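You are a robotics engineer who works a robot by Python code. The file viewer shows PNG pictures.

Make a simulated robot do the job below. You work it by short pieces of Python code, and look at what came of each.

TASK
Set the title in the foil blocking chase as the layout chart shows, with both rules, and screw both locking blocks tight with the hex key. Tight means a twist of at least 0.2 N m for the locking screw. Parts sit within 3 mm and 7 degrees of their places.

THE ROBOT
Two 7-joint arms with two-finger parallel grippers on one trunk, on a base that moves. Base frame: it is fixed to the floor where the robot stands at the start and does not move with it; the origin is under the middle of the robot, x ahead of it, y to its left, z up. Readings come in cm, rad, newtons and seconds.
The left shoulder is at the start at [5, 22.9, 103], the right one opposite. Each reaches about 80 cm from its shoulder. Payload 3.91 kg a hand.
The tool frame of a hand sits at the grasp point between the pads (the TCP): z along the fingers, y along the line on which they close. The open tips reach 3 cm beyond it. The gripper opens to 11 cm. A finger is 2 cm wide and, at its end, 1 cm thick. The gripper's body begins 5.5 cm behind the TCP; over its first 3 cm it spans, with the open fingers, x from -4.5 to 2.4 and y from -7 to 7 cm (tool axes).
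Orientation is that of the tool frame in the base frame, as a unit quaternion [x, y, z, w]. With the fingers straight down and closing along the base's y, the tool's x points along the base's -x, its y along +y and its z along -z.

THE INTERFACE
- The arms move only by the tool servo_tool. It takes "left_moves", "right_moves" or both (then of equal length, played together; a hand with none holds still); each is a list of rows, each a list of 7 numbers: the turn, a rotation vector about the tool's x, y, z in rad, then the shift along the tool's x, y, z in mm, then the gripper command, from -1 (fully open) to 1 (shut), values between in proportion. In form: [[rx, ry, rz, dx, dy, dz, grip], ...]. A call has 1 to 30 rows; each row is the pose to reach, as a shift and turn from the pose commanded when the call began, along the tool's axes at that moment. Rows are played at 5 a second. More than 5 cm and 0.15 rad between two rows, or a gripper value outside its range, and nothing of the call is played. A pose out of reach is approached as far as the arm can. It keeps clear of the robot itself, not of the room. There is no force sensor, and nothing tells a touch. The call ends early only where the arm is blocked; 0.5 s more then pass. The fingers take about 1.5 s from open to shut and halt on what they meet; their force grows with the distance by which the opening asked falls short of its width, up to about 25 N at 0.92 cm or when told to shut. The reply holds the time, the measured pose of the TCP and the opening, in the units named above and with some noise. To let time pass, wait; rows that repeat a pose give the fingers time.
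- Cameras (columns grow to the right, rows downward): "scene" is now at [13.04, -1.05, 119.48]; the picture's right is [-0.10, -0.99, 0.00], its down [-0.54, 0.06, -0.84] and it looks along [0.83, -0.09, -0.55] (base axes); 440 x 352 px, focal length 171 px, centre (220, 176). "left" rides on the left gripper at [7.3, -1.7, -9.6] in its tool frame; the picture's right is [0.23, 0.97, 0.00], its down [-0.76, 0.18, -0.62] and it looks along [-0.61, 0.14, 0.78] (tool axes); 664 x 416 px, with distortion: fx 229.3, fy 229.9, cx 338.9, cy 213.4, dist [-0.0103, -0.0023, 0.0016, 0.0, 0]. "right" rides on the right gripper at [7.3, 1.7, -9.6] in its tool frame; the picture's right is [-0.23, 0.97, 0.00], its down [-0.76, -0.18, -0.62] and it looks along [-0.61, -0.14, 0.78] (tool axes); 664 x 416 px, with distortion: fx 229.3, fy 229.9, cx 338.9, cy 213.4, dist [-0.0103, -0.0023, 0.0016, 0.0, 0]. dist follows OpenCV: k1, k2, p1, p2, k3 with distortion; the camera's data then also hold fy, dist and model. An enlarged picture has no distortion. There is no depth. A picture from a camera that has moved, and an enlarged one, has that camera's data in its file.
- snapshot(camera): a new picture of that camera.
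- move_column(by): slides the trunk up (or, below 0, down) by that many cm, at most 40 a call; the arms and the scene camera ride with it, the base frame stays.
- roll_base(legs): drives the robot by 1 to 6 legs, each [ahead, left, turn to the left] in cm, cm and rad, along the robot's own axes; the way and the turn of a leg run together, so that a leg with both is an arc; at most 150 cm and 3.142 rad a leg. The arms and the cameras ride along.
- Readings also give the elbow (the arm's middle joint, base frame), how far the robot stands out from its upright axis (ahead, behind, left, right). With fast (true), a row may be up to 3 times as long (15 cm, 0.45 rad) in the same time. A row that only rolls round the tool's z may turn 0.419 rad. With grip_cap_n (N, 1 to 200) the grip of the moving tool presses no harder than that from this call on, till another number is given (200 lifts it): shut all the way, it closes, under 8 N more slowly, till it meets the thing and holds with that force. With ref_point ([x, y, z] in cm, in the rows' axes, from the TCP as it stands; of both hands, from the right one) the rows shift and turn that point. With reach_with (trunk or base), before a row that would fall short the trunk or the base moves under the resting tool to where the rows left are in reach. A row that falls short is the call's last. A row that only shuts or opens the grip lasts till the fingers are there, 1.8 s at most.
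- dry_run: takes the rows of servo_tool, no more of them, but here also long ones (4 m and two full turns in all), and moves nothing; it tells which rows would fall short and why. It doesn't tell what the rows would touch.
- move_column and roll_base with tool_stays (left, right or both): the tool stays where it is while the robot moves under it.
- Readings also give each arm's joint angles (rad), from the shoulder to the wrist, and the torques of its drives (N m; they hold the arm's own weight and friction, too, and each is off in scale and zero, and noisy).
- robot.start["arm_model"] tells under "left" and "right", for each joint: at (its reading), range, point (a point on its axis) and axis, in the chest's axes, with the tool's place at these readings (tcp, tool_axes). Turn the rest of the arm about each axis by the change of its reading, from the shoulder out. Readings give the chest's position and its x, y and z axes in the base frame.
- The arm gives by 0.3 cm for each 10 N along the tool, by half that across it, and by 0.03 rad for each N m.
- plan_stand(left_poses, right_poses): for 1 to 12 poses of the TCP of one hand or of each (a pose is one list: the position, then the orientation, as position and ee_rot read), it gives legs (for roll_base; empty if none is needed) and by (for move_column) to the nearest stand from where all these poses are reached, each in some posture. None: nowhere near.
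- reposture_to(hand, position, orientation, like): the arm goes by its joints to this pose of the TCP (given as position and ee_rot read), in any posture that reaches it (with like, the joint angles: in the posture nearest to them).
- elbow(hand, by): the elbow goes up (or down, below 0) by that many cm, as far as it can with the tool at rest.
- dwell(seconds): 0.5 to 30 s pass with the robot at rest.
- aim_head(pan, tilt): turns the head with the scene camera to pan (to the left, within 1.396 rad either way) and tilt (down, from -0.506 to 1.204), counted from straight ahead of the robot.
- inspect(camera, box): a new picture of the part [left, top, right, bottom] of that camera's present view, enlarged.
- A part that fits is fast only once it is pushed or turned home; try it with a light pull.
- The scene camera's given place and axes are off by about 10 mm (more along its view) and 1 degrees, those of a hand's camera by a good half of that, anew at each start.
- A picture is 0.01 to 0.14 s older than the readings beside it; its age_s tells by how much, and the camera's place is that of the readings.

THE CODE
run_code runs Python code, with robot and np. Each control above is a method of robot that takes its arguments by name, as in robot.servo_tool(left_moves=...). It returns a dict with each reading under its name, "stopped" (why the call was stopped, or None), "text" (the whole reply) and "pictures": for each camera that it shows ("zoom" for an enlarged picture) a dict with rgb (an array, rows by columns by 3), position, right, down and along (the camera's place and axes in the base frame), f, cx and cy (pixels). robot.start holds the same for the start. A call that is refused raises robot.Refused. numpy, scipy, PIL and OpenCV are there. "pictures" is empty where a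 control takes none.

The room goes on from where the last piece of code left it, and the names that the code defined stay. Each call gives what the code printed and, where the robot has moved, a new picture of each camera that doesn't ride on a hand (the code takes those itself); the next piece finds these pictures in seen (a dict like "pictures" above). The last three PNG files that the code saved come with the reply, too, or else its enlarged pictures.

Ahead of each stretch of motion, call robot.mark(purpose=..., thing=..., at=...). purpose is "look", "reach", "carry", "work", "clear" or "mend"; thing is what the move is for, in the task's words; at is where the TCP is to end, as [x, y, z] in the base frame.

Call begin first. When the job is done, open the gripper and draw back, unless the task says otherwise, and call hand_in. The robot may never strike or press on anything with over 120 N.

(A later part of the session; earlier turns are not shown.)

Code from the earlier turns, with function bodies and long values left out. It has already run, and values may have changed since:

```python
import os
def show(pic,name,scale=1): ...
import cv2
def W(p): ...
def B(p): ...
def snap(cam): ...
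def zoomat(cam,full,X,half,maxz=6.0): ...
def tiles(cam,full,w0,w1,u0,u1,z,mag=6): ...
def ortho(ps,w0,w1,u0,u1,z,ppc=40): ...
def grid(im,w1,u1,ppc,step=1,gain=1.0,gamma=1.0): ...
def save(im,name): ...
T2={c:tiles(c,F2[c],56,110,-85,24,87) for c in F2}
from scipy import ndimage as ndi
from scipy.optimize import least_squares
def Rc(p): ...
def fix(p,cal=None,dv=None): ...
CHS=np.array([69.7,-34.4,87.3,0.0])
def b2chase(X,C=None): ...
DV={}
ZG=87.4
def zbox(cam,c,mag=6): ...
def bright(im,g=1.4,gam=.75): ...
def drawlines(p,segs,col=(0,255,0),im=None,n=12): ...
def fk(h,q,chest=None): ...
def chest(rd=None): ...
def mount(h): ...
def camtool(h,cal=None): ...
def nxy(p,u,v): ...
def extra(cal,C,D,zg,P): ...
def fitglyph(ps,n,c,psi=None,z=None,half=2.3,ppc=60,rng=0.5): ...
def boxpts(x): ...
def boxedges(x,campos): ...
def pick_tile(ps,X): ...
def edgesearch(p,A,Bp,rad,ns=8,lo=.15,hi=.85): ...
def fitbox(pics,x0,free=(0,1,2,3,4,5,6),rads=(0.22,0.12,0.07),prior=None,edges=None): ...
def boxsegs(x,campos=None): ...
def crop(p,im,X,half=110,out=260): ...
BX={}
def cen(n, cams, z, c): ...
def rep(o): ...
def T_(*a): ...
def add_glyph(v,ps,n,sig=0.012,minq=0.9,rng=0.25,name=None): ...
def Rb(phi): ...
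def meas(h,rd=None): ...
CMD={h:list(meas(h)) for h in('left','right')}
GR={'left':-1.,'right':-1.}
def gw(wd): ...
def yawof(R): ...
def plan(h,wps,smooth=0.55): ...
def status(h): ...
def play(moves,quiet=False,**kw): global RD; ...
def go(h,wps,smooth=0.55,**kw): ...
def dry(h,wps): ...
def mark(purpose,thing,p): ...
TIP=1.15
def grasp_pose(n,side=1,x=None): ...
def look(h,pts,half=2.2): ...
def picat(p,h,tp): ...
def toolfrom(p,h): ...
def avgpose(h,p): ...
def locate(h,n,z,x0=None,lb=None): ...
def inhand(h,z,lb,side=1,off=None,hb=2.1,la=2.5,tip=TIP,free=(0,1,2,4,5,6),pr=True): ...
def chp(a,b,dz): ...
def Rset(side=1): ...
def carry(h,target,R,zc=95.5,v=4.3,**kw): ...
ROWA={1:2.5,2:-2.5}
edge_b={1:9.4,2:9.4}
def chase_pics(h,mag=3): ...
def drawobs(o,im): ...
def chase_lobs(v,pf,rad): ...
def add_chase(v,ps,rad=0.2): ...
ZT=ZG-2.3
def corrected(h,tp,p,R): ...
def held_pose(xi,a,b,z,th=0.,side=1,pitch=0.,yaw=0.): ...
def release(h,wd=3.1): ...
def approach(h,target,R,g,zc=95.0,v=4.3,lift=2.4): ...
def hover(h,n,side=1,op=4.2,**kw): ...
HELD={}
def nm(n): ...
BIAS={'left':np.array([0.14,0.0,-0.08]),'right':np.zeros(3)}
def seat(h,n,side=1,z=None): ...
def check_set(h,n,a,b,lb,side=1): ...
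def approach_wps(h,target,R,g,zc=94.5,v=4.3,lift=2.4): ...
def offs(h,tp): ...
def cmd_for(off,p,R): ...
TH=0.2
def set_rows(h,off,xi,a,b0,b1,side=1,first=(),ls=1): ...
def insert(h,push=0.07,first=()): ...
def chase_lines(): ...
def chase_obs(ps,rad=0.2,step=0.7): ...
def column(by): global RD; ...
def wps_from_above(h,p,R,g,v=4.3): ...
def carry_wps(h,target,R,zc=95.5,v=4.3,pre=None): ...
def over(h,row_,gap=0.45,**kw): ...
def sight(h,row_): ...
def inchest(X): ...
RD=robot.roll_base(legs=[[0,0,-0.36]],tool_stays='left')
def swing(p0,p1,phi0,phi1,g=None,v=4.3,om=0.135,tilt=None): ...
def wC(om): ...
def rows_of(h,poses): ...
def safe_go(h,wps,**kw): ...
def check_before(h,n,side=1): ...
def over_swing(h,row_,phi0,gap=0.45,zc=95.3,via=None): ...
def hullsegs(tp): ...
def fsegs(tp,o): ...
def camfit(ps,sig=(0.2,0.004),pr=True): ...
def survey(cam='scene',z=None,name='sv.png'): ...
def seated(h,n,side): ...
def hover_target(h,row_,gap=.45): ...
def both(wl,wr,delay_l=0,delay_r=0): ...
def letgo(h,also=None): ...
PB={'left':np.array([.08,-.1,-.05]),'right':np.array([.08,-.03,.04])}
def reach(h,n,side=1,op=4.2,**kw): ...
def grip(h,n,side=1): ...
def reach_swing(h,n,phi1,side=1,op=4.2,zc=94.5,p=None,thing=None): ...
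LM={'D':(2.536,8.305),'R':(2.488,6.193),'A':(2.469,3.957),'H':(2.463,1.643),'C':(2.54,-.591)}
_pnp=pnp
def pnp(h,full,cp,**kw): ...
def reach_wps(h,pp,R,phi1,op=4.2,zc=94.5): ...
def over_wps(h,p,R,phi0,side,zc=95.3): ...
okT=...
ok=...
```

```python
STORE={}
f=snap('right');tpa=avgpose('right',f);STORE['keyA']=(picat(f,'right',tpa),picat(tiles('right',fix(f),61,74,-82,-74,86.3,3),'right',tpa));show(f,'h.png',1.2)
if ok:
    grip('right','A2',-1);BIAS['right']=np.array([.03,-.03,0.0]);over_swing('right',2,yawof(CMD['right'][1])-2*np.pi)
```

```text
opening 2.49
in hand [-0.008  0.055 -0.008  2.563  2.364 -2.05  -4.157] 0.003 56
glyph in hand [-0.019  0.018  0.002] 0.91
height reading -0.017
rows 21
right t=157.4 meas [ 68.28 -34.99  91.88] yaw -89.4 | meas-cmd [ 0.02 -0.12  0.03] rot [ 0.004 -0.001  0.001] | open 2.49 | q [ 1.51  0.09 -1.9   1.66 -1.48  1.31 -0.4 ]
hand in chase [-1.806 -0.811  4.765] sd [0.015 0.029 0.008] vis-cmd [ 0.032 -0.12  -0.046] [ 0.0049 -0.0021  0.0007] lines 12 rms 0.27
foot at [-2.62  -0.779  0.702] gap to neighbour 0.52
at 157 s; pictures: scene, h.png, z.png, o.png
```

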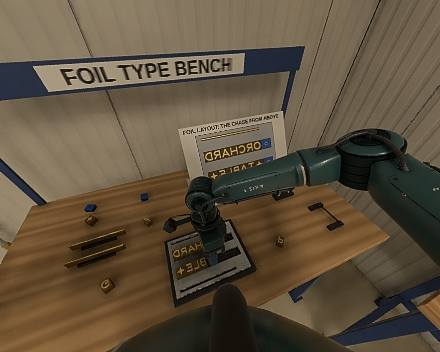

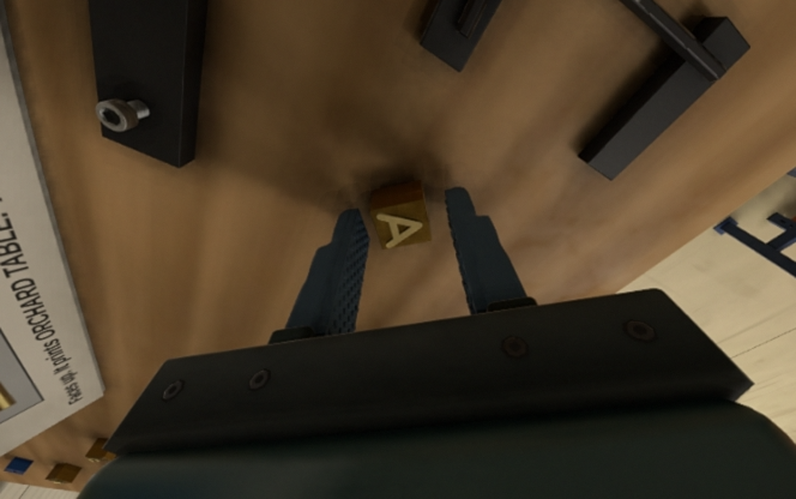

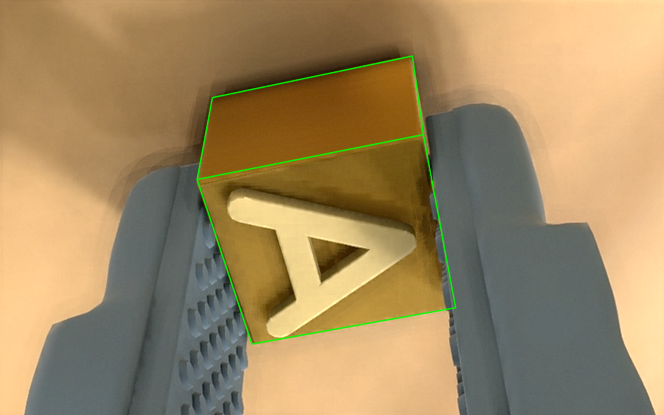

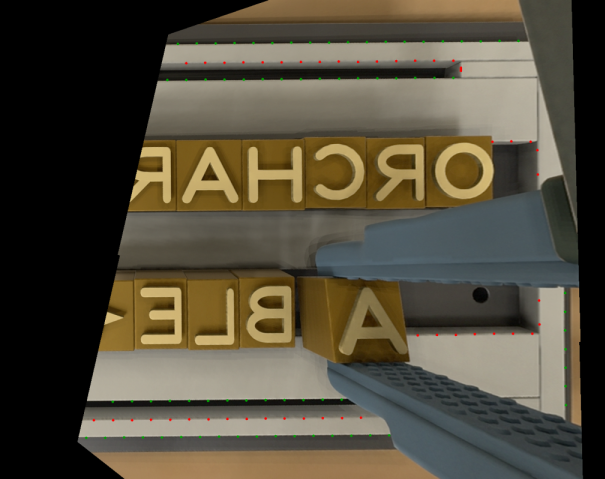

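```python
if insert('right',push=.06): letgo('right')
T2f={c:fix(T2[c],dv=DV['2'+c]) for c in T2}
ims=[grid(ortho(T2f[c],79.5,84.5,-75.5,-65.5,87.6,110),84.5,-65.5,110,1,1.8,.8) for c in ['scene','right']]
save(np.vstack(ims),'sc.png')
```

```text
right t=159.4 meas [ 67.57 -34.54  90.4 ] yaw -89.5 | meas-cmd [ 0.02 -0.26 -0.03] rot [-0.006 -0.001  0.001] | open 2.49 | q [ 1.53  0.1  -1.97  1.82 -1.72  1.2  -0.19]
hand in chase [-2.534 -0.377  3.394] sd [0.017 0.037 0.011] vis-cmd [-0.001 -0.286  0.003] [-0.0042 -0.0006  0.0016] lines 10 rms 0.3
foot z -0.749 left face 0.831 neighbour 0.937 OK
hand in chase [-2.57  -0.12   3.396] sd [0.017 0.042 0.011] vis-cmd [-0.039 -0.029  0.005] [ 0.0023 -0.0052  0.0015] lines 9 rms 0.3
A2 glyph at [-2.532 -0.284] yaw 0.007 q 0.96 gap 0.026
edge now -1.479
at 160 s; pictures: scene, set.png, sc.png
```

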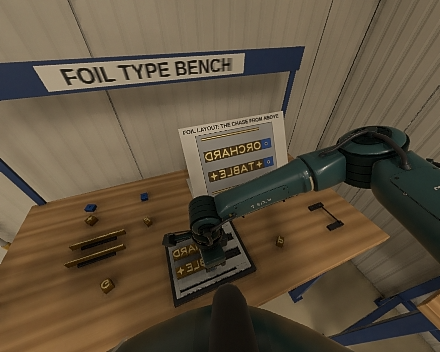

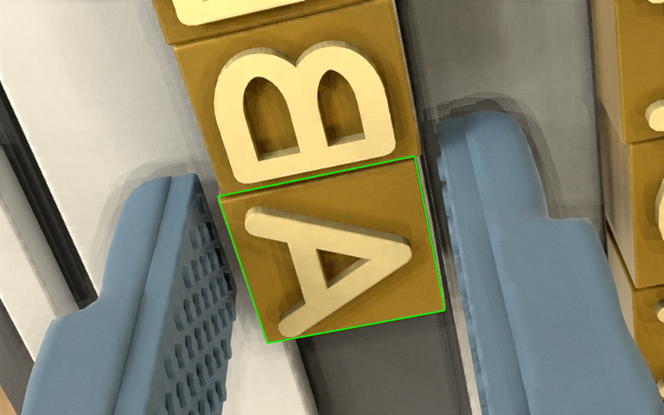

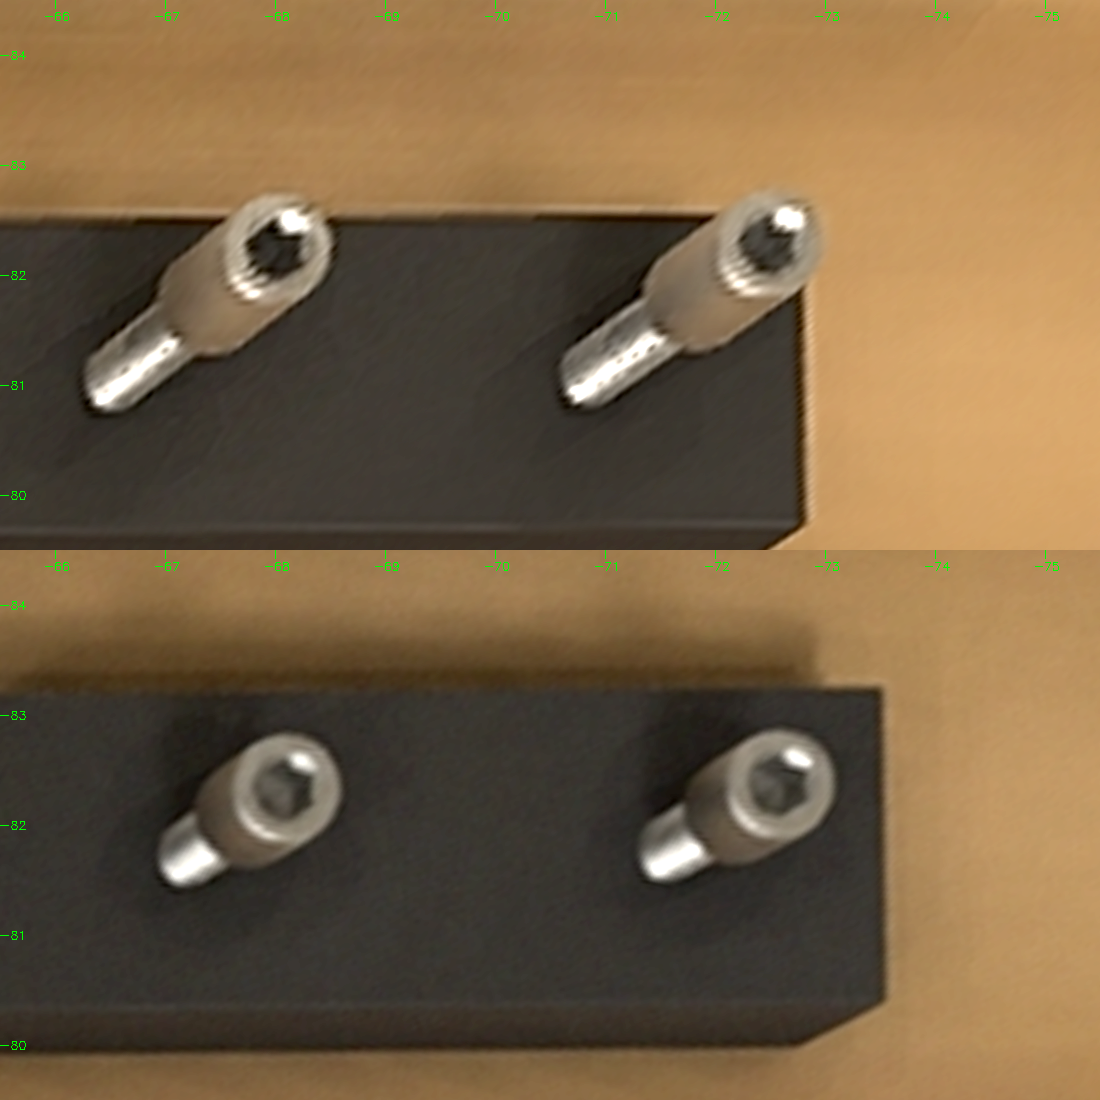

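```python
edge_b[2]=-1.46
SC={1:np.array([82.40,-68.25,87.41]),2:np.array([82.43,-72.72,87.41])}
p=SC[1]+[0,0,-0.55+3+2.5]-PB['right'];R=Rset(-1);p0=CMD['right'][0]
wr=[(p0+[0,0,2.4],None,None,2.0),(p0+[.5,-1.5,4.8],None,None,3.2),([81.5,-66.5,95],R,gw(2.4),4.2),(p,R,None,2.2)]
BIAS['left']=np.array([.1,-.1,-.07])
wl=over_wps('left',*hover_target('left',2),yawof(CMD['left'][1])+2*np.pi,1)
mark('carry','letter T',held_pose(HELD['left']['xi'],-2.5,edge_b[2]-1,-.8,0,1)[0])
both(wl,wr);sight('left',2)
zs_=zbox('right',(338,175),6);save(cv2.resize(bright(zs_['rgb'],1.8),None,fx=1.5,fy=1.5,interpolation=cv2.INTER_CUBIC),'z.png')
```

```text
rows 27 closest hands 33.9
left t=165.8 meas [ 68.26 -37.61  92.02] yaw 90.5 | meas-cmd [ 0.05 -0.18  0.13] rot [-0.007 -0.001  0.002] | open 2.49 | q [ 1.44  0.33 -1.82  1.81 -1.57  1.26  0.27]
right t=165.8 meas [ 82.46 -68.32  92.43] yaw -89.5 | meas-cmd [ 0.14 -0.1   0.11] rot [0.    0.    0.001] | open 2.48 | q [ 1.52  0.49 -1.89  1.04 -1.44  1.25 -1.41]
hand in chase [-1.876 -3.417  4.827] sd [0.011 0.007 0.007] vis-cmd [ 0.038 -0.164 -0.023] [-0.0064 -0.0001  0.0017] lines 13 rms 0.24
foot at [-2.693 -3.041  0.794] gap to neighbour 0.54
at 166 s; pictures: scene, o.png, z.png
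```

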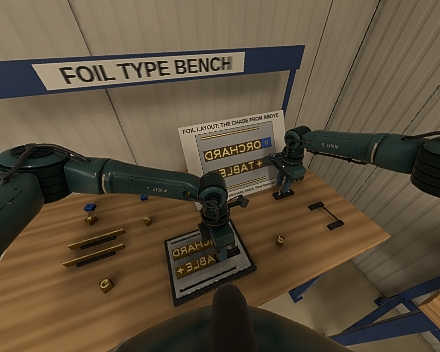

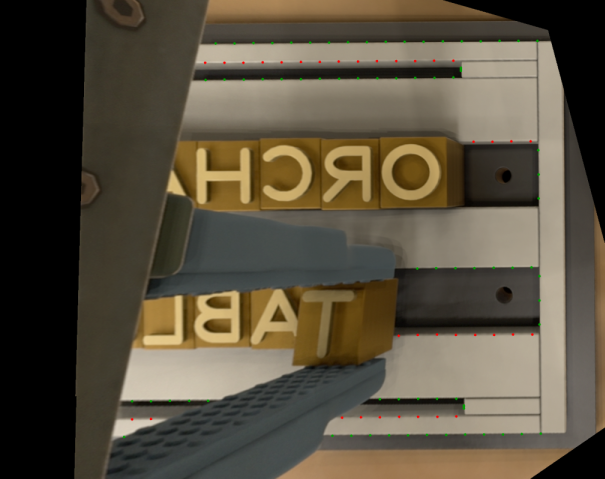

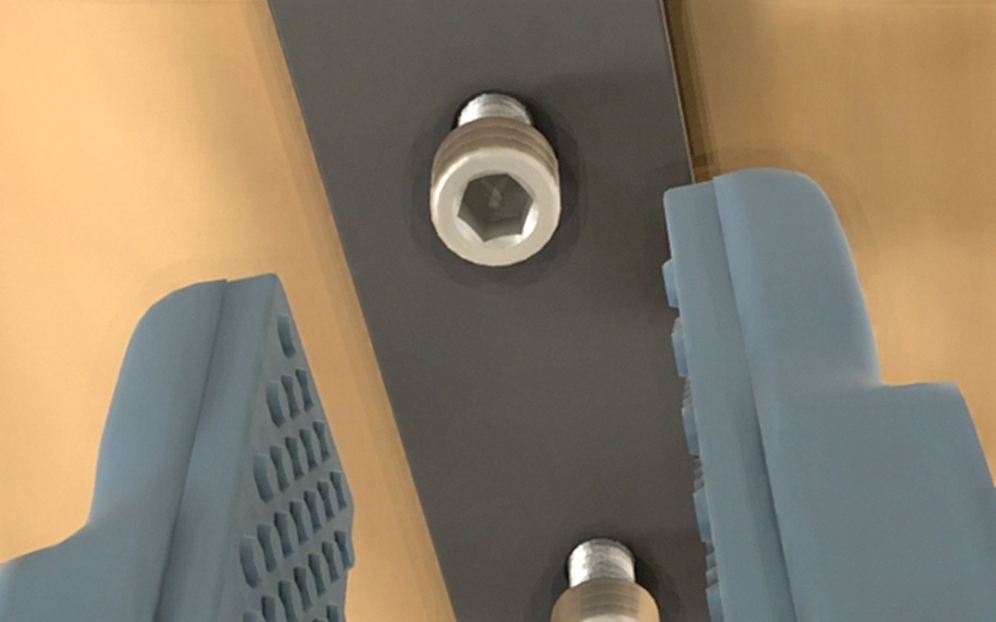

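```python
if insert('left',push=.08):
    letgo('left');reach_swing('left','s1',np.radians(137));ok=check_before('left','s1')
    if ok:
        grip('left','s1')
        if abs(RD['left_gripper_width']-2.49)<.06: BIAS['left']=np.array([.08,-.14,-.05]);over_swing('left',2,yawof(CMD['left'][1]))
```

```text
left t=167.9 meas [ 67.7  -37.05  90.58] yaw 90.4 | meas-cmd [ 0.12 -0.21  0.17] rot [-0.001 -0.    -0.   ] | open 2.49 | q [ 1.48  0.26 -1.92  1.9  -1.78  1.25  0.48]
hand in chase [-2.458 -2.908  3.384] sd [0.008 0.006 0.008] vis-cmd [ 0.081 -0.249  0.01 ] [-0.0017  0.0002  0.0011] lines 14 rms 0.29
foot z -0.728 left face -1.465 neighbour -1.46 OK
hand in chase [-2.538 -2.885  3.347] sd [0.008 0.006 0.008] vis-cmd [ 0.001 -0.226 -0.027] [-0.0014  0.0012  0.0007] lines 14 rms 0.29
T glyph at [-2.468 -2.498] yaw -0.004 q 0.96 gap -0.002
edge now -3.538
rows 18
left t=172.5 meas [96.25  0.3  89.03] yaw 137.2 | meas-cmd [ 0.04 -0.1  -0.04] rot [-0.005  0.004  0.001] | open 4.28 | q [ 1.45  1.11 -1.9   1.32 -1.51  1.14 -0.18]
before grip: across -0.01 along 0.07 (want 0.00) turn 0.002 q 0.96
opening 2.47
in hand [-0.022  0.109  0.009  2.512  2.651 -2.05  -4.25 ] 0.003 53
glyph in hand [-0.004  0.086  0.002] 0.9
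height reading -0.156
rows 19
left t=177.7 meas [ 68.39 -39.52  91.85] yaw 90.5 | meas-cmd [ 0.16 -0.09  0.  ] rot [-0.003 -0.003  0.   ] | open 2.47 | q [ 1.45  0.26 -1.82  1.73 -1.54  1.26  0.26]
hand in chase [-1.692 -5.511  4.675] sd [0.01  0.007 0.007] vis-cmd [ 0.206 -0.253 -0.134] [-0.0039 -0.0019  0.0007] lines 14 rms 0.22
foot at [-2.497 -5.468  0.665] gap to neighbour 0.58
at 178 s; pictures: scene, set.png, z.png, o.png
```

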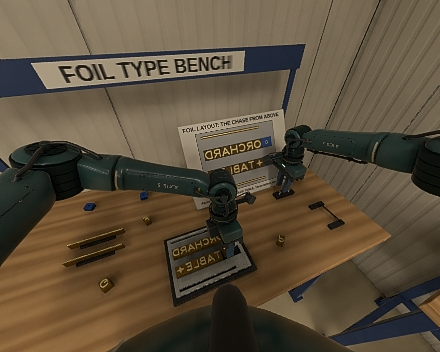

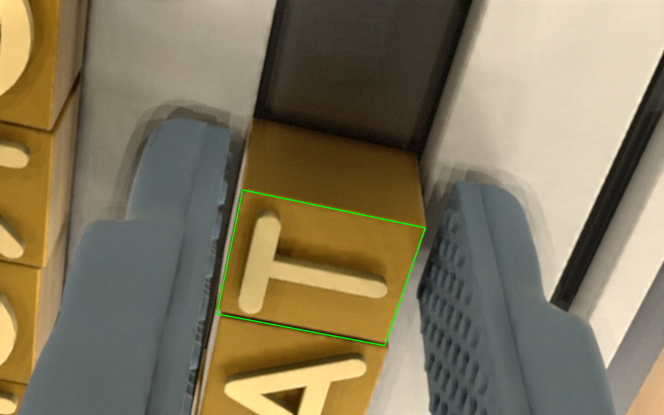

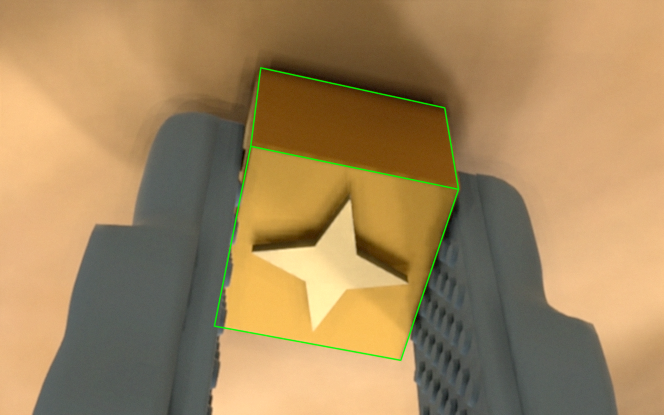

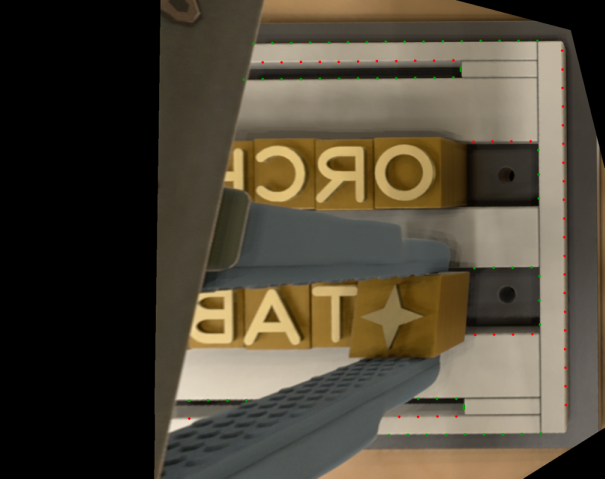

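```python
HELD['left']['off'][0][0]=0.15
def fitcircle(ps,c,z,r0,rad=0.12,ppc=150,sign=0,free_r=True):
    half=r0+.4;im=ortho(ps,c[0]-half,c[0]+half,c[1]-half,c[1]+half,z,ppc).astype(np.float32);f=ndi.gaussian_filter(np.sqrt(im+4),(1.5,1.5,0))
    x=np.array([0,0,r0],float);an=np.arange(0,2*np.pi,np.pi/24)
    for rd in(rad,rad/2,rad/3):
        rr=x[2]+np.arange(-rd,rd,1/ppc);P=[]
        for a in an:
            w=x[0]+rr*np.cos(a);u=x[1]+rr*np.sin(a)
            v=np.stack([ndi.map_coordinates(f[...,k],[(half-w)*ppc-.5,(half-u)*ppc-.5],order=1) for k in range(3)],1)
            g=np.linalg.norm(v[2:]-v[:-2],axis=1) if sign==0 else sign*(v[2:]-v[:-2]).sum(1)
            i=np.argmax(g)
            if 0<i<len(g)-1: P.append((w[i+1],u[i+1],g[i]))
        P=np.array(P);wt=np.clip(P[:,2]/np.median(P[:,2]),0,1)
        s=least_squares(lambda y:np.r_[wt*(np.hypot(P[:,0]-y[0],P[:,1]-y[1])-y[2])/.008,(y[2]-r0)/(.1 if free_r else .002)],x,loss='cauchy');x=s.x
    im=bright(im.astype(np.uint8),1.8).copy();cv2.circle(im,(int((half-x[1])*ppc*16),int((half-x[0])*ppc*16)),int(x[2]*ppc*16),(0,255,0),1,cv2.LINE_AA,4)
    return np.array([c[0]+x[0],c[1]+x[1],z]),x[2],im
if insert('left',push=.12):
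    letgo('left')
    full,cp=chase_pics('left');tp,o,im=pnp('left',full,cp);ims=[];HOLE={}
    for r_ in(1,2):
        z=picat(zoomat('left',picat(full,'left',tp),W(chp(ROWA[r_],-7.85,-.8)),1.0),'left',tp)
        c,rr,im=fitcircle(z,chp(ROWA[r_],-7.85,-.8),CHS[2]-.8,.33);HOLE[r_]=b2chase(c)[0];print('hole',r_,HOLE[r_].round(3),round(rr,3));ims.append(cv2.resize(im,(300,300)))
    save(np.hstack(ims),'z.png')
for n,w0 in[('r1',81.85),('r2',87.4)]:
    x,e,k=fitbox([T2f[c] for c in T2f],[w0,-3.15,0.0085,0.6,15.55,ZG-.2,ZG-2.3],rads=(.15,.1,.06));BX[n]=x;print(n,x.round(3),e,k)
for n in['b1','b2']:
    x,e,k=fitbox([T2f[c] for c in(['scene','left','right'] if n=='b1' else ['scene','left'])],BX[n]+[0,0,0,0,0,.18,.18]);BX[n]=x;print(n,x.round(3),e,k)
```

```text
left t=179.7 meas [ 67.51 -39.03  90.44] yaw 90.5 | meas-cmd [ 0.03 -0.28 -0.01] rot [-0.007 -0.002  0.001] | open 2.47 | q [ 1.49  0.21 -1.91  1.85 -1.76  1.25  0.48]
hand in chase [-2.511 -4.884  3.366] sd [0.009 0.007 0.008] vis-cmd [ 0.139 -0.311 -0.044] [-0.006  -0.0038  0.0014] lines 15 rms 0.28
foot z -0.724 left face -3.475 neighbour -3.538 OK
hand in chase [-2.532 -4.711  3.266] sd [0.009 0.006 0.008] vis-cmd [ 0.117 -0.138 -0.144] [-0.0058  0.0032  0.0015] lines 15 rms 0.29
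s1 glyph at [-2.509 -4.84 ] yaw -0.005 q 0.97 gap -0.048
edge now -6.19
hand in chase [-2.532 -4.711  3.266] sd [0.009 0.006 0.008] vis-cmd [ 0.117 -0.138 -0.144] [-0.0058  0.0031  0.0015] lines 15 rms 0.29
hole 1 [ 2.506 -7.845 -0.8  ] 0.338
hole 2 [-2.493 -7.834 -0.8  ] 0.341
r1 [ 8.1828e+01 -3.1470e+00  9.0000e-03  6.0200e-01  1.5531e+01  8.6933e+01
  8.4839e+01] 0.01107270728672387 167
r2 [ 8.7310e+01 -3.1130e+00  1.0000e-02  5.8100e-01  1.5498e+01  8.6973e+01
  8.4849e+01] 0.009823538617465453 163
b1 [102.934   1.671  -0.351   2.497   2.947  86.411  84.877] 0.00669241370718746 202
b2 [101.37  -17.639   1.572   2.509   2.996  86.381  84.9  ] 0.009912621366799771 135
at 180 s; pictures: scene, set.png, z.png
```

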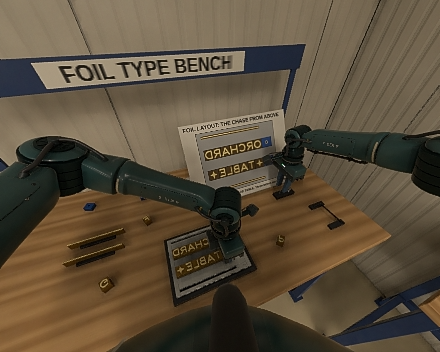

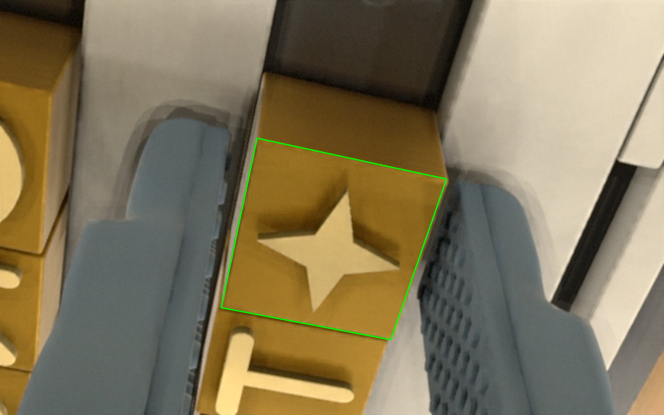

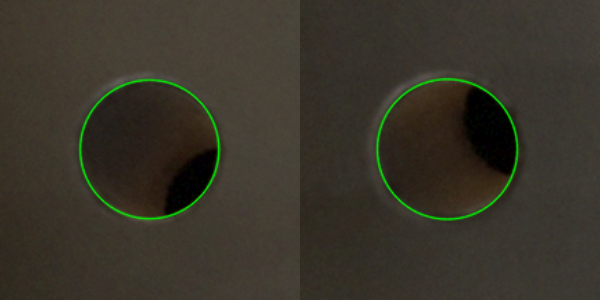

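```python
BT=0.98
def block_pose(n,phi):
    x=BX[n];return np.array([x[0],x[1],ZT+BT+3.0]),Rb(phi)
def block_seat(h,zf=-(BT+3.0)):
    z=zbox(h,(338,180),5);zz=picat(z,h,(np.zeros(3),Rb(np.pi/2)))
    c,r_,im=fitcircle(zz,(0,0),zf+1.5,.335,rad=.25)
    x,e,k=fitbox([zz],[c[0],c[1],0,2.5,3.0,zf+1.5,zf],free=(0,1,2,3,4,6),rads=(.1,.05))
    print('hole',c.round(3),round(r_,3),'box',x.round(3),round(e,3),k)
    im=drawlines(zz,boxsegs(x,zz['position']),im=bright(z['rgb'],1.8).copy());an=np.linspace(0,6.283,30);P=W(c+r_*np.c_[np.cos(an),np.sin(an),0*an])
    save(drawlines(zz,list(zip(P[:-1],P[1:])),im=im,n=2),'z.png');return c,x
pp,R=block_pose('b2',BX['b2'][2]-np.pi/2);mark('reach','locking block',pp)
safe_go('left',reach_wps('left',pp,R,0.0));c,x=block_seat('left')
```

```text
left t=184.1 meas [101.33 -17.48  88.85] yaw 0.2 | meas-cmd [ 0.04  0.06 -0.05] rot [-0.002  0.     0.002] | open 4.19 | q [ 1.42  0.6  -1.83  0.95 -1.47  1.22 -2.43]
hole [ 0.02   0.029 -2.48 ] 0.348 box [ 3.000e-02  2.600e-02 -1.000e-03  2.511e+00  2.997e+00 -2.480e+00
 -4.012e+00] 0.003 56
at 184 s; pictures: scene, z.png
```

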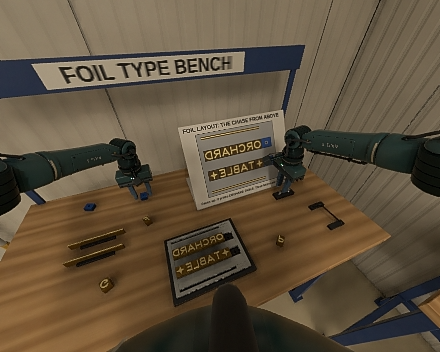

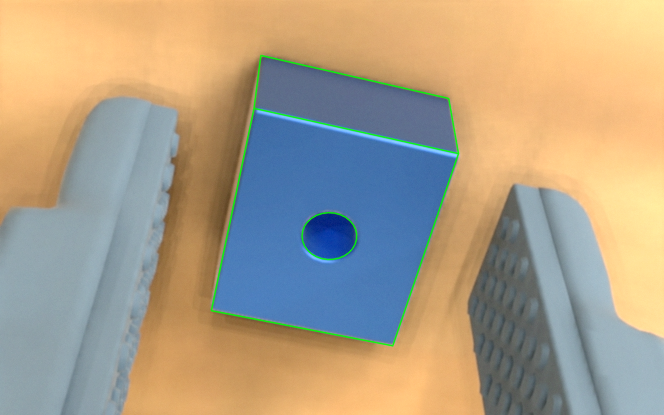

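```python
def block_over(h,row_):
    play({h:[(CMD[h][0],CMD[h][1],1.0)]},quiet=True);print('opening',RD[h+'_gripper_width']);c,x=block_seat(h)
    xi=np.array([0,(c[1]+x[1])/2,0,2.5,3.0,-2.48,-3.98]);HELD[h]=dict(n='block',side=1,xi=xi)
    p,R=held_pose(xi,ROWA[row_]-.13,-8.1,0.75,TH,1);mark('carry','locking block',held_pose(xi,ROWA[row_],-7.84,-.8)[0])
    safe_go(h,over_wps(h,p-BIAS[h],R,yawof(CMD[h][1]),1));sight(h,row_)
BIAS['left']=np.array([.09,-.2,-.05])
block_over('left',1)
```

```text
opening 2.51
hole [-0.008  0.017 -2.48 ] 0.349 box [ 0.007  0.01   0.012  2.522  2.993 -2.48  -4.007] 0.006 51
left t=188.6 meas [ 73.24 -42.19  91.84] yaw 90.2 | meas-cmd [ 0.01 -0.14  0.1 ] rot [-0.006  0.001 -0.004] | open 2.50 | q [ 1.48  0.2  -1.84  1.5  -1.43  1.26  0.06]
hand in chase [ 3.153 -8.103  4.666] sd [0.013 0.016 0.016] vis-cmd [ 0.082 -0.189 -0.035] [-0.0049  0.0024 -0.0017] lines 10 rms 0.2
foot at [ 2.352 -8.107  0.767] gap to neighbour 0.44
at 189 s; pictures: scene, z.png, o.png
```

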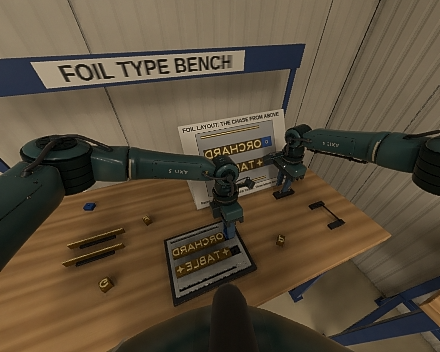

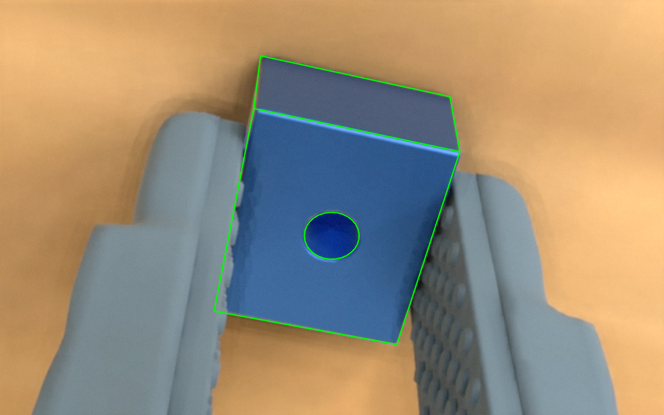

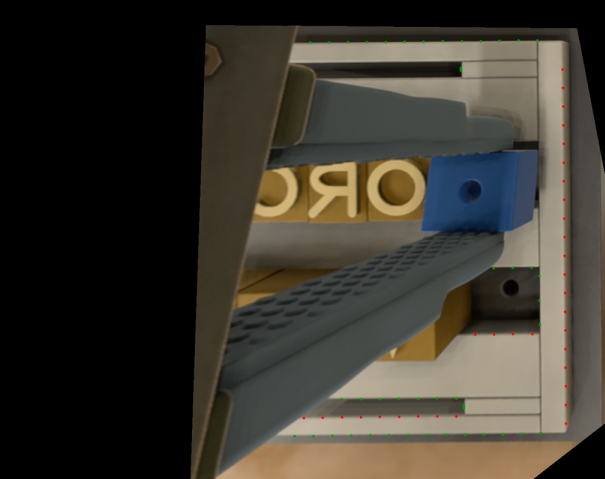

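```python
def block_in(h):
    H_=HELD[h];xi=H_['xi'];a=ROWA[H_['row']];b=-7.70
    seq=[(-.13,-7.85,.58,TH),(-.13,b,.36,TH),(-.13,b,.03,TH),(-.04,b,-.05,TH),(.11,b,-.06,TH),(.11,b,-.3,.12),(.08,b,-.56,.04),(0.02,-7.77,-.72,0),(0,-7.84,-.77,0)]
    play({h:[(*cmd_for(H_['off'],*held_pose(xi,a+da,b_,z,th,1)),1.) for da,b_,z,th in seq]})
    return block_see(h)
def block_see(h):
    H_=HELD[h];full,cp=chase_pics(h);tp,o,im=pnp(h,full,cp);c=b2chase(tp[0])[0];zf=c[2]+H_['xi'][6]
    z=picat(zbox(h,(338,180),5),h,tp);cc,rr,im=fitcircle(z,chp(ROWA[H_['row']],-7.84,0),CHS[2]+(max(zf,-.8) if GR[h]==1 else -.8)+1.5,.345,rad=.25);hc=b2chase(cc)[0]
    print('foot z',round(zf,3),'hole at',hc.round(3),round(rr,3));save(bright(z['rgb'],1.8),'z.png');return zf,hc
zf,hc=block_in('left')
```

```text
left t=190.5 meas [ 72.59 -41.91  90.42] yaw 90.6 | meas-cmd [ 0.02 -0.1   0.13] rot [-0.004  0.001  0.001] | open 2.50 | q [ 1.52  0.16 -1.93  1.62 -1.64  1.21  0.29]
hand in chase [ 2.543 -7.841  3.221] sd [0.009 0.01  0.011] vis-cmd [ 0.124 -0.176 -0.03 ] [-0.0038  0.0022  0.0007] lines 12 rms 0.23
foot z -0.759 hole at [ 2.543 -7.832  0.741] 0.342
at 190 s; pictures: scene, z.png
```

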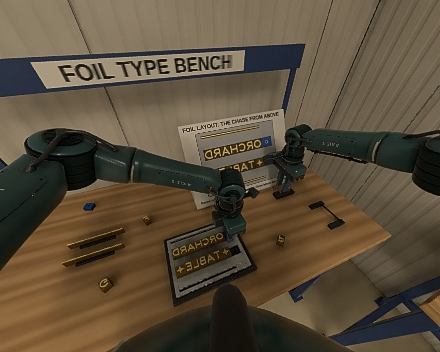

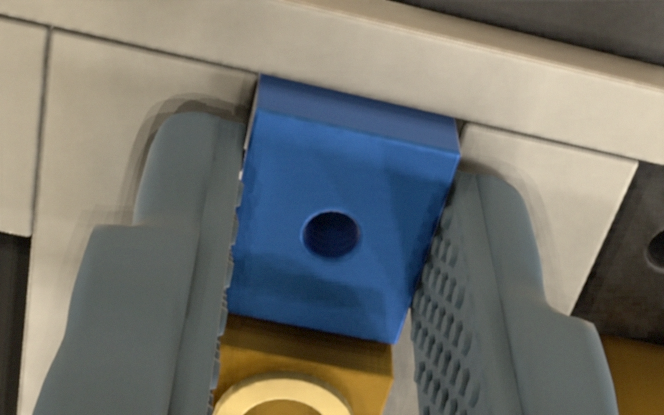

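```python
mark('clear','locking block',CMD['left'][0]+[0,0,3]);release('left');zf,hc=block_see('left');BH={1:hc};os.rename('z.png','set.png')
pp,R=block_pose('b1',BX['b1'][2]+np.pi/2);mark('reach','locking block',pp)
safe_go('left',reach_wps('left',pp,R,np.radians(70)));c,x=block_seat('left')
if abs(c[0])<.3 and abs(c[1])<.3 and abs(x[2])<.05: block_over('left',2)
```

```text
hand in chase [ 2.532 -7.911  3.227] sd [0.009 0.01  0.011] vis-cmd [ 0.114 -0.246 -0.024] [-0.0055  0.0022  0.0009] lines 12 rms 0.24
foot z -0.753 hole at [ 2.54  -7.787  0.7  ] 0.344
left t=195.2 meas [102.98   1.48  88.81] yaw 70.1 | meas-cmd [ 0.13 -0.29 -0.09] rot [-0.008  0.002  0.003] | open 4.20 | q [ 1.44  0.9  -1.91  0.87 -1.33  1.18 -1.62]
hole [-0.084  0.157 -2.48 ] 0.359 box [-0.075  0.146  0.007  2.549  3.005 -2.48  -4.039] 0.005 56
opening 2.51
hole [-0.023  0.142 -2.48 ] 0.36 box [-0.009  0.126  0.006  2.56   3.005 -2.48  -4.044] 0.004 56
left t=200.3 meas [ 68.32 -42.29  91.82] yaw 90.5 | meas-cmd [ 0.09 -0.08  0.08] rot [-0.003 -0.003  0.   ] | open 2.50 | q [ 1.47  0.17 -1.84  1.63 -1.49  1.24  0.24]
hand in chase [-1.811 -8.157  4.704] sd [0.023 0.011 0.01 ] vis-cmd [ 0.118 -0.123  0.003] [-0.0033 -0.0011  0.002 ] lines 9 rms 0.17
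foot at [-2.597 -8.037  0.802] gap to neighbour 0.35
at 200 s; pictures: scene, set.png, z.png, o.png
```

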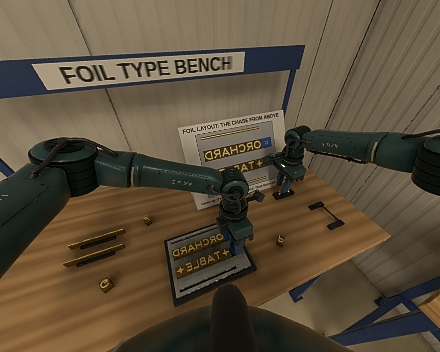

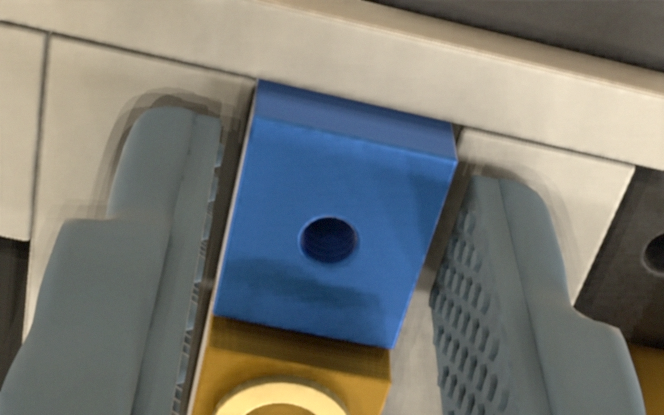

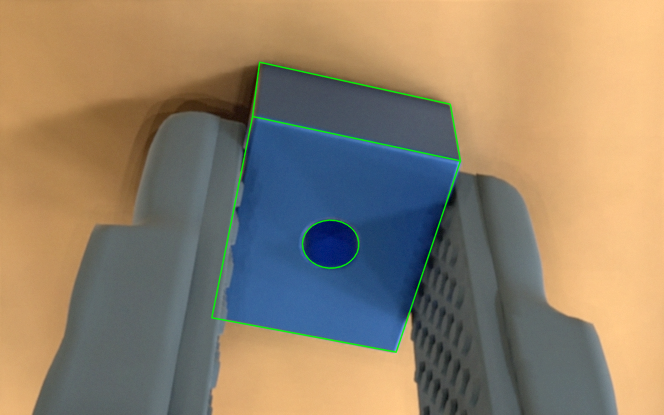

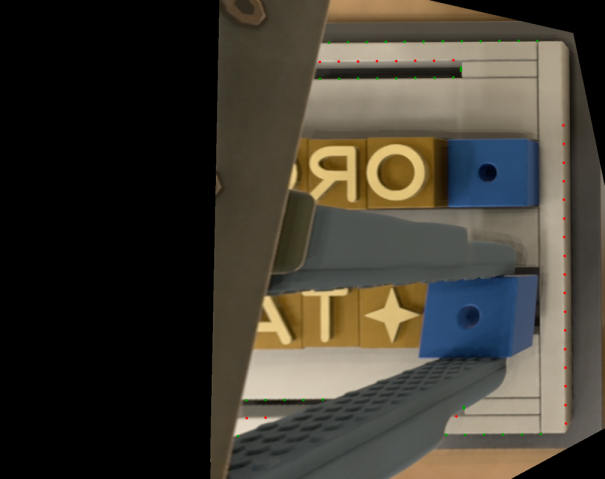

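```python
xi=HELD['left']['xi'];xi[6]=-3.92;xi[1]=0.10;HELD['left']['off'][0][1]=-0.15
zf,hc=block_in('left')
if zf<-.66 and abs(hc[0]+2.5)<.07 and abs(hc[1]+7.84)<.06:
    mark('clear','locking block',CMD['left'][0]+[0,0,3]);release('left');zf,hc=block_see('left');BH[2]=hc
```

```text
left t=202.4 meas [ 67.71 -42.    90.17] yaw 90.5 | meas-cmd [ 0.17 -0.03 -0.04] rot [-0.003  0.002  0.001] | open 2.50 | q [ 1.52  0.1  -1.95  1.72 -1.69  1.2   0.45]
hand in chase [-2.448 -7.921  3.113] sd [0.027 0.022 0.014] vis-cmd [ 0.169 -0.131 -0.055] [-0.0045  0.0022  0.0026] lines 7 rms 0.67
foot z -0.807 hole at [-2.467 -7.843  0.7  ] 0.346
hand in chase [-2.459 -7.931  3.112] sd [0.021 0.023 0.012] vis-cmd [ 0.158 -0.141 -0.056] [-0.0059  0.001   0.002 ] lines 6 rms 0.17
foot z -0.808 hole at [-2.469 -7.846  0.7  ] 0.344
at 203 s; pictures: scene, z.png
```

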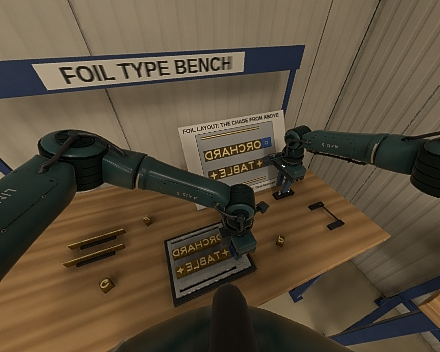

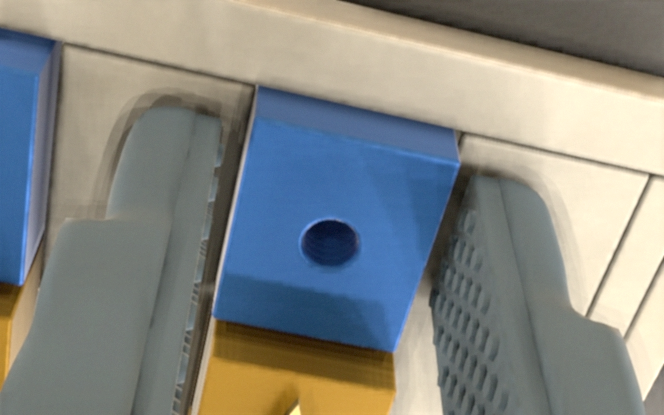

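```python
RL=15.5;ROFF=0.8   # the hand grips this far right of the rule's middle
def rule_pose(n):
    x=BX[n];return np.array([x[0]+ROFF*np.sin(x[2]),x[1]-ROFF,ZT+TIP+3.0]),Rb(x[2]+np.pi/2)
def rule_seat(h,zf=-4.15,pr=True):
    """rule's bright edge in the frame with the TCP at the origin"""
    tp=(np.zeros(3),Rb(np.pi/2));ps=picat([zbox(h,(360,45),4),zbox(h,(345,130),4)],h,tp);ppc=120;zt=zf+2.3
    im=ortho(ps,-1.2,1.2,-8.2,0,zt,ppc);f=ndi.gaussian_filter(im.astype(np.float32),(1,3,0));s=(f[...,1]-.62*f[...,0])*(f[...,0]>1.25*f[...,2])
    P=[]
    for u in np.arange(-6.3,-2.0,.25):
        v=s[:,int(-u*ppc)];k=np.argmax(np.convolve(v,np.ones(30),'same'));top=np.median(v[k-10:k+10]);lo=k;hi=k
        while lo>0 and v[lo]>.72*top: lo-=1
        while hi<len(v)-1 and v[hi]>.72*top: hi+=1
        P.append((u,1.2-((lo+hi)/2+.5)/ppc,(hi-lo)/ppc))
    P=np.array(P);c=np.polyfit(P[:,0],P[:,1],1);k=int((1.2-np.polyval(c,-6.5))*ppc)
    v=ndi.gaussian_filter1d(im[k-8:k+8,:,1].astype(float).mean(0),1.5);i0=int(6.2*ppc);d=-np.diff(v[i0:int(7.7*ppc)]);ue=-(i0+np.argmax(d)+1)/ppc
    if pr: print('rule: across at TCP %.3f, at the end %.3f, yaw %.4f, end at %.3f, strip width %.3f, scatter %.3f'%(c[1],np.polyval(c,ue),-c[0],ue,np.median(P[:,2]),np.std(P[:,1]-np.polyval(c,P[:,0]))))
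    im=bright(im,1.5).copy()
    for u,w_,_ in P: cv2.circle(im,(int(-u*ppc),int((1.2-w_)*ppc)),2,(255,0,0),-1)
    cv2.line(im,(int(-ue*ppc),0),(int(-ue*ppc),im.shape[0]),(0,255,0),1);save(im,'r.png');return c,ue
pp,R=rule_pose('r1');mark('reach','rule',pp);PB['left']=np.array([.09,-.12,-.05])
safe_go('left',reach_wps('left',pp,R,np.radians(90.5),op=2.4));c,ue=rule_seat('left');show(snap('left'),'h.png',1.2)
```

```text
left t=206.7 meas [81.65 -3.93 88.96] yaw 90.5 | meas-cmd [-0.1  -0.1  -0.11] rot [-0.001 -0.001 -0.001] | open 2.47 | q [ 1.63  1.34 -2.14  2.   -1.79  1.1  -0.49]
rule: across at TCP 0.094, at the end 0.101, yaw 0.0010, end at -7.000, strip width 0.200, scatter 0.003
at 207 s; pictures: scene, r.png, h.png
```

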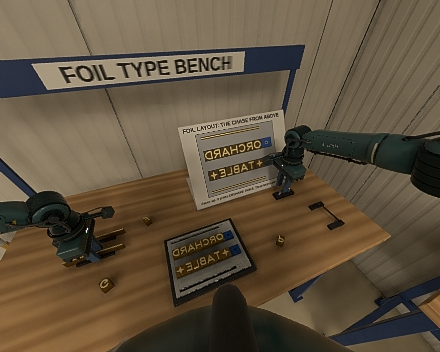

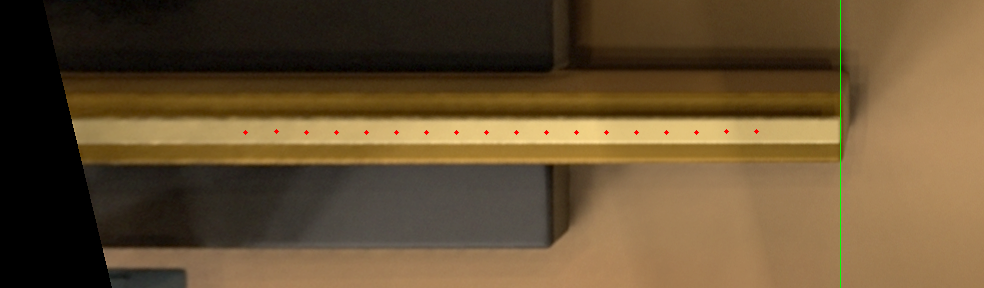

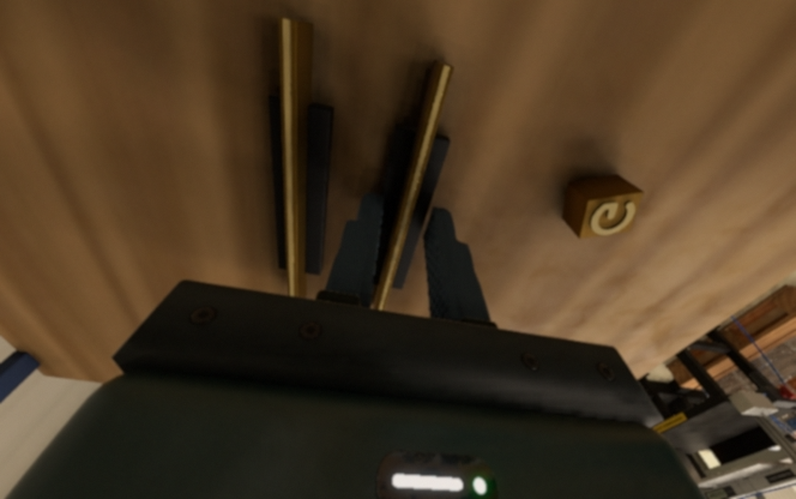

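```python
PIT=0.05
def rule_grip(h,c):
    sh=np.array([c[1],0,0]) if abs(c[1])>.05 else None;p,R=CMD[h]
    play({h:([(p+sh,R,GR[h]),(p+sh,R,1.)] if sh is not None else [(p,R,1.)])},quiet=True);print('opening',RD[h+'_gripper_width'])
    dz=avgpose(h,snap(h))[0][2]-CMD[h][0][2];zf=-(4.18+np.clip(.4*dz,-.06,.06));print('foot',zf);c,ue=rule_seat(h,zf)
    HELD[h]=dict(n='rule',side=1,xi=np.array([np.polyval(c,ue)-c[1],ue,0,.6,15.5,zf+2.1,zf]),yaw=-c[0])
def rule_over(h,s):
    H_=HELD[h];p,R=held_pose(H_['xi'],s*6.705-.1,-5.6,0.7,TH,1,PIT);p=p-BIAS[h];mark('carry','rule',held_pose(H_['xi'],s*6.705,-6.23,-.8)[0])
    p0=CMD[h][0];e=p[:2]-p0[:2];e/=np.linalg.norm(e)
    wps=[(p0+[0,0,1.6],None,None,1.5),(p0+[0,0,4.5],None,None,2.5),([*(p0[:2]+2*e),95.8],None,None,3.2),([*(p[:2]-e),95.8],R,None,4),(p+[0,0,1.6],R,None,2.3),(p,R,None,1.8)]
    safe_go(h,wps);H_['s']=s;rule_sight(h)
def rule_sight(h):
    H_=HELD[h];xi=H_['xi'];c,ue=rule_seat(h,xi[6]);xi[0]=np.polyval(c,ue)-c[1];xi[1]=ue;H_['yaw']=-c[0]
    full,cp=chase_pics(h);tp,o,im=pnp(h,full,cp);H_['tp']=tp;H_['off']=offs(h,tp);M=tp[1]@Rb(np.pi/2).T
    e=[b2chase(tp[0]+M@np.array([xi[0]-H_['yaw']*d,xi[1]+d,xi[6]]))[0] for d in(0,15.5)];print('right end foot',e[0].round(3),'left end foot',e[1].round(3))
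    save(cv2.resize(drawobs(o,im),None,fx=.8,fy=.8,interpolation=cv2.INTER_AREA),'o.png');return e
rule_grip('left',c);BIAS['left']=np.array([.1,-.14,-.04]);rule_over('left',1)
```

```text
opening 0.53
foot -4.12
rule: across at TCP -0.012, at the end -0.012, yaw 0.0000, end at -6.942, strip width 0.200, scatter 0.000
left t=210.7 meas [ 77.6  -32.98  92.29] yaw 90.5 | meas-cmd [ 0.13 -0.16  0.14] rot [-0.007  0.     0.002] | open 0.53 | q [ 1.54  0.45 -1.91  1.65 -1.42  1.27 -0.06]
rule: across at TCP 1.788, at the end -0.134, yaw -0.2765, end at -6.950, strip width 0.292, scatter 0.368
hand in chase [7.475 1.148 5.142] sd [0.009 0.01  0.052] vis-cmd [ 0.083 -0.119  0.03 ] [-0.0056  0.0008  0.0008] lines 8 rms 0.36
right end foot [ 4.707 -5.612  1.191] left end foot [9.048 9.872 1.008]
at 211 s; pictures: scene, r.png, o.png
```

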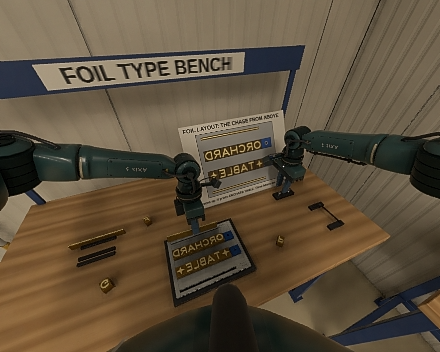

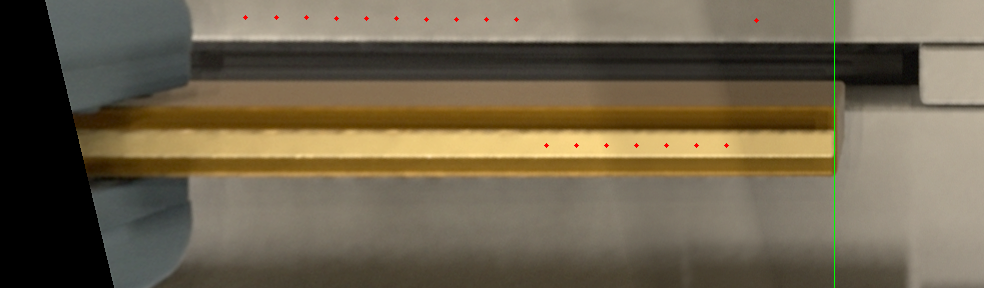

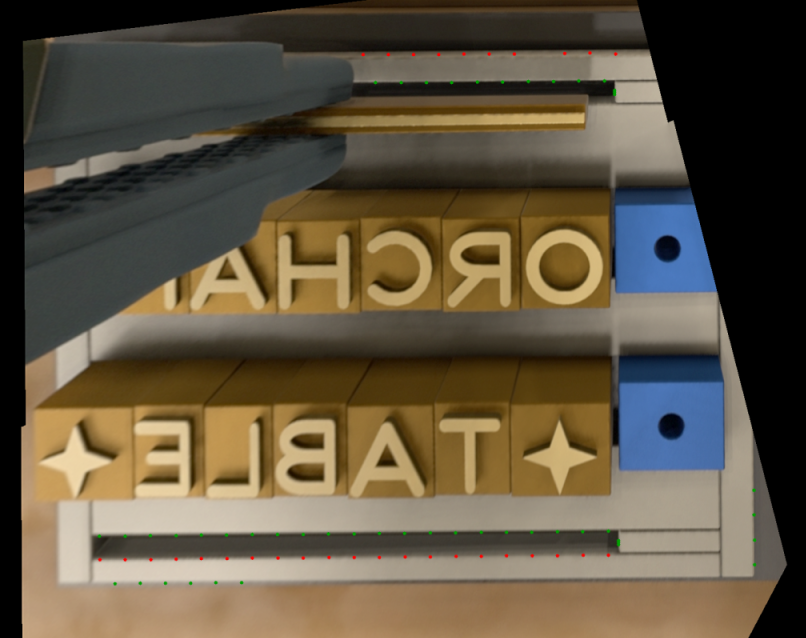

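```python
def rule_seat(h,zf=-4.15,pr=True):
    tp=(np.zeros(3),Rb(np.pi/2));ps=picat([zbox(h,(360,45),4),zbox(h,(345,130),4)],h,tp);ppc=120;zt=zf+2.3
    im=ortho(ps,-1.2,1.2,-8.2,0,zt,ppc);f=ndi.gaussian_filter(im.astype(np.float32),(1,3,0));s=(f[...,1]-.62*f[...,0])*(f[...,0]>1.5*f[...,2])
    s[:int(.75*ppc)]=0;s[int(1.65*ppc):]=0;P=[]
    for u in np.arange(-6.3,-2.0,.25):
        v=s[:,int(-u*ppc)];k=np.argmax(np.convolve(v,np.ones(26),'same'));top=np.median(v[k-10:k+10]);lo=k;hi=k
        while lo>0 and v[lo]>.72*top: lo-=1
        while hi<len(v)-1 and v[hi]>.72*top: hi+=1
        P.append((u,1.2-((lo+hi)/2+.5)/ppc,(hi-lo)/ppc))
    P=np.array(P);c=np.polyfit(P[:,0],P[:,1],1);k=int((1.2-np.polyval(c,-6.5))*ppc)
    v=ndi.gaussian_filter1d((im[k-8:k+8,:,0].astype(float)-im[k-8:k+8,:,2]).mean(0),1.5);i0=int(6.2*ppc);d=-np.diff(v[i0:int(7.7*ppc)]);ue=-(i0+np.argmax(d)+1)/ppc
    if pr: print('rule: across at TCP %.3f, at the end %.3f, yaw %.4f, end at %.3f, strip width %.3f, scatter %.3f'%(c[1],np.polyval(c,ue),-c[0],ue,np.median(P[:,2]),np.std(P[:,1]-np.polyval(c,P[:,0]))))
    im=bright(im,1.5).copy()
    for u,w_,_ in P: cv2.circle(im,(int(-u*ppc),int((1.2-w_)*ppc)),2,(255,0,0),-1)
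    cv2.line(im,(int(-ue*ppc),0),(int(-ue*ppc),im.shape[0]),(0,255,0),1);save(im,'r.png');return c,ue
e=rule_sight('left');os.remove('o.png')
```

```text
rule: across at TCP -0.010, at the end -0.011, yaw -0.0001, end at -6.967, strip width 0.208, scatter 0.002
hand in chase [7.475 1.148 5.143] sd [0.009 0.01  0.052] vis-cmd [ 0.083 -0.119  0.031] [-0.0056  0.0008  0.0008] lines 8 rms 0.36
right end foot [ 6.589 -5.629  0.808] left end foot [6.733 9.856 1.48 ]
at 211 s; pictures: r.png
```

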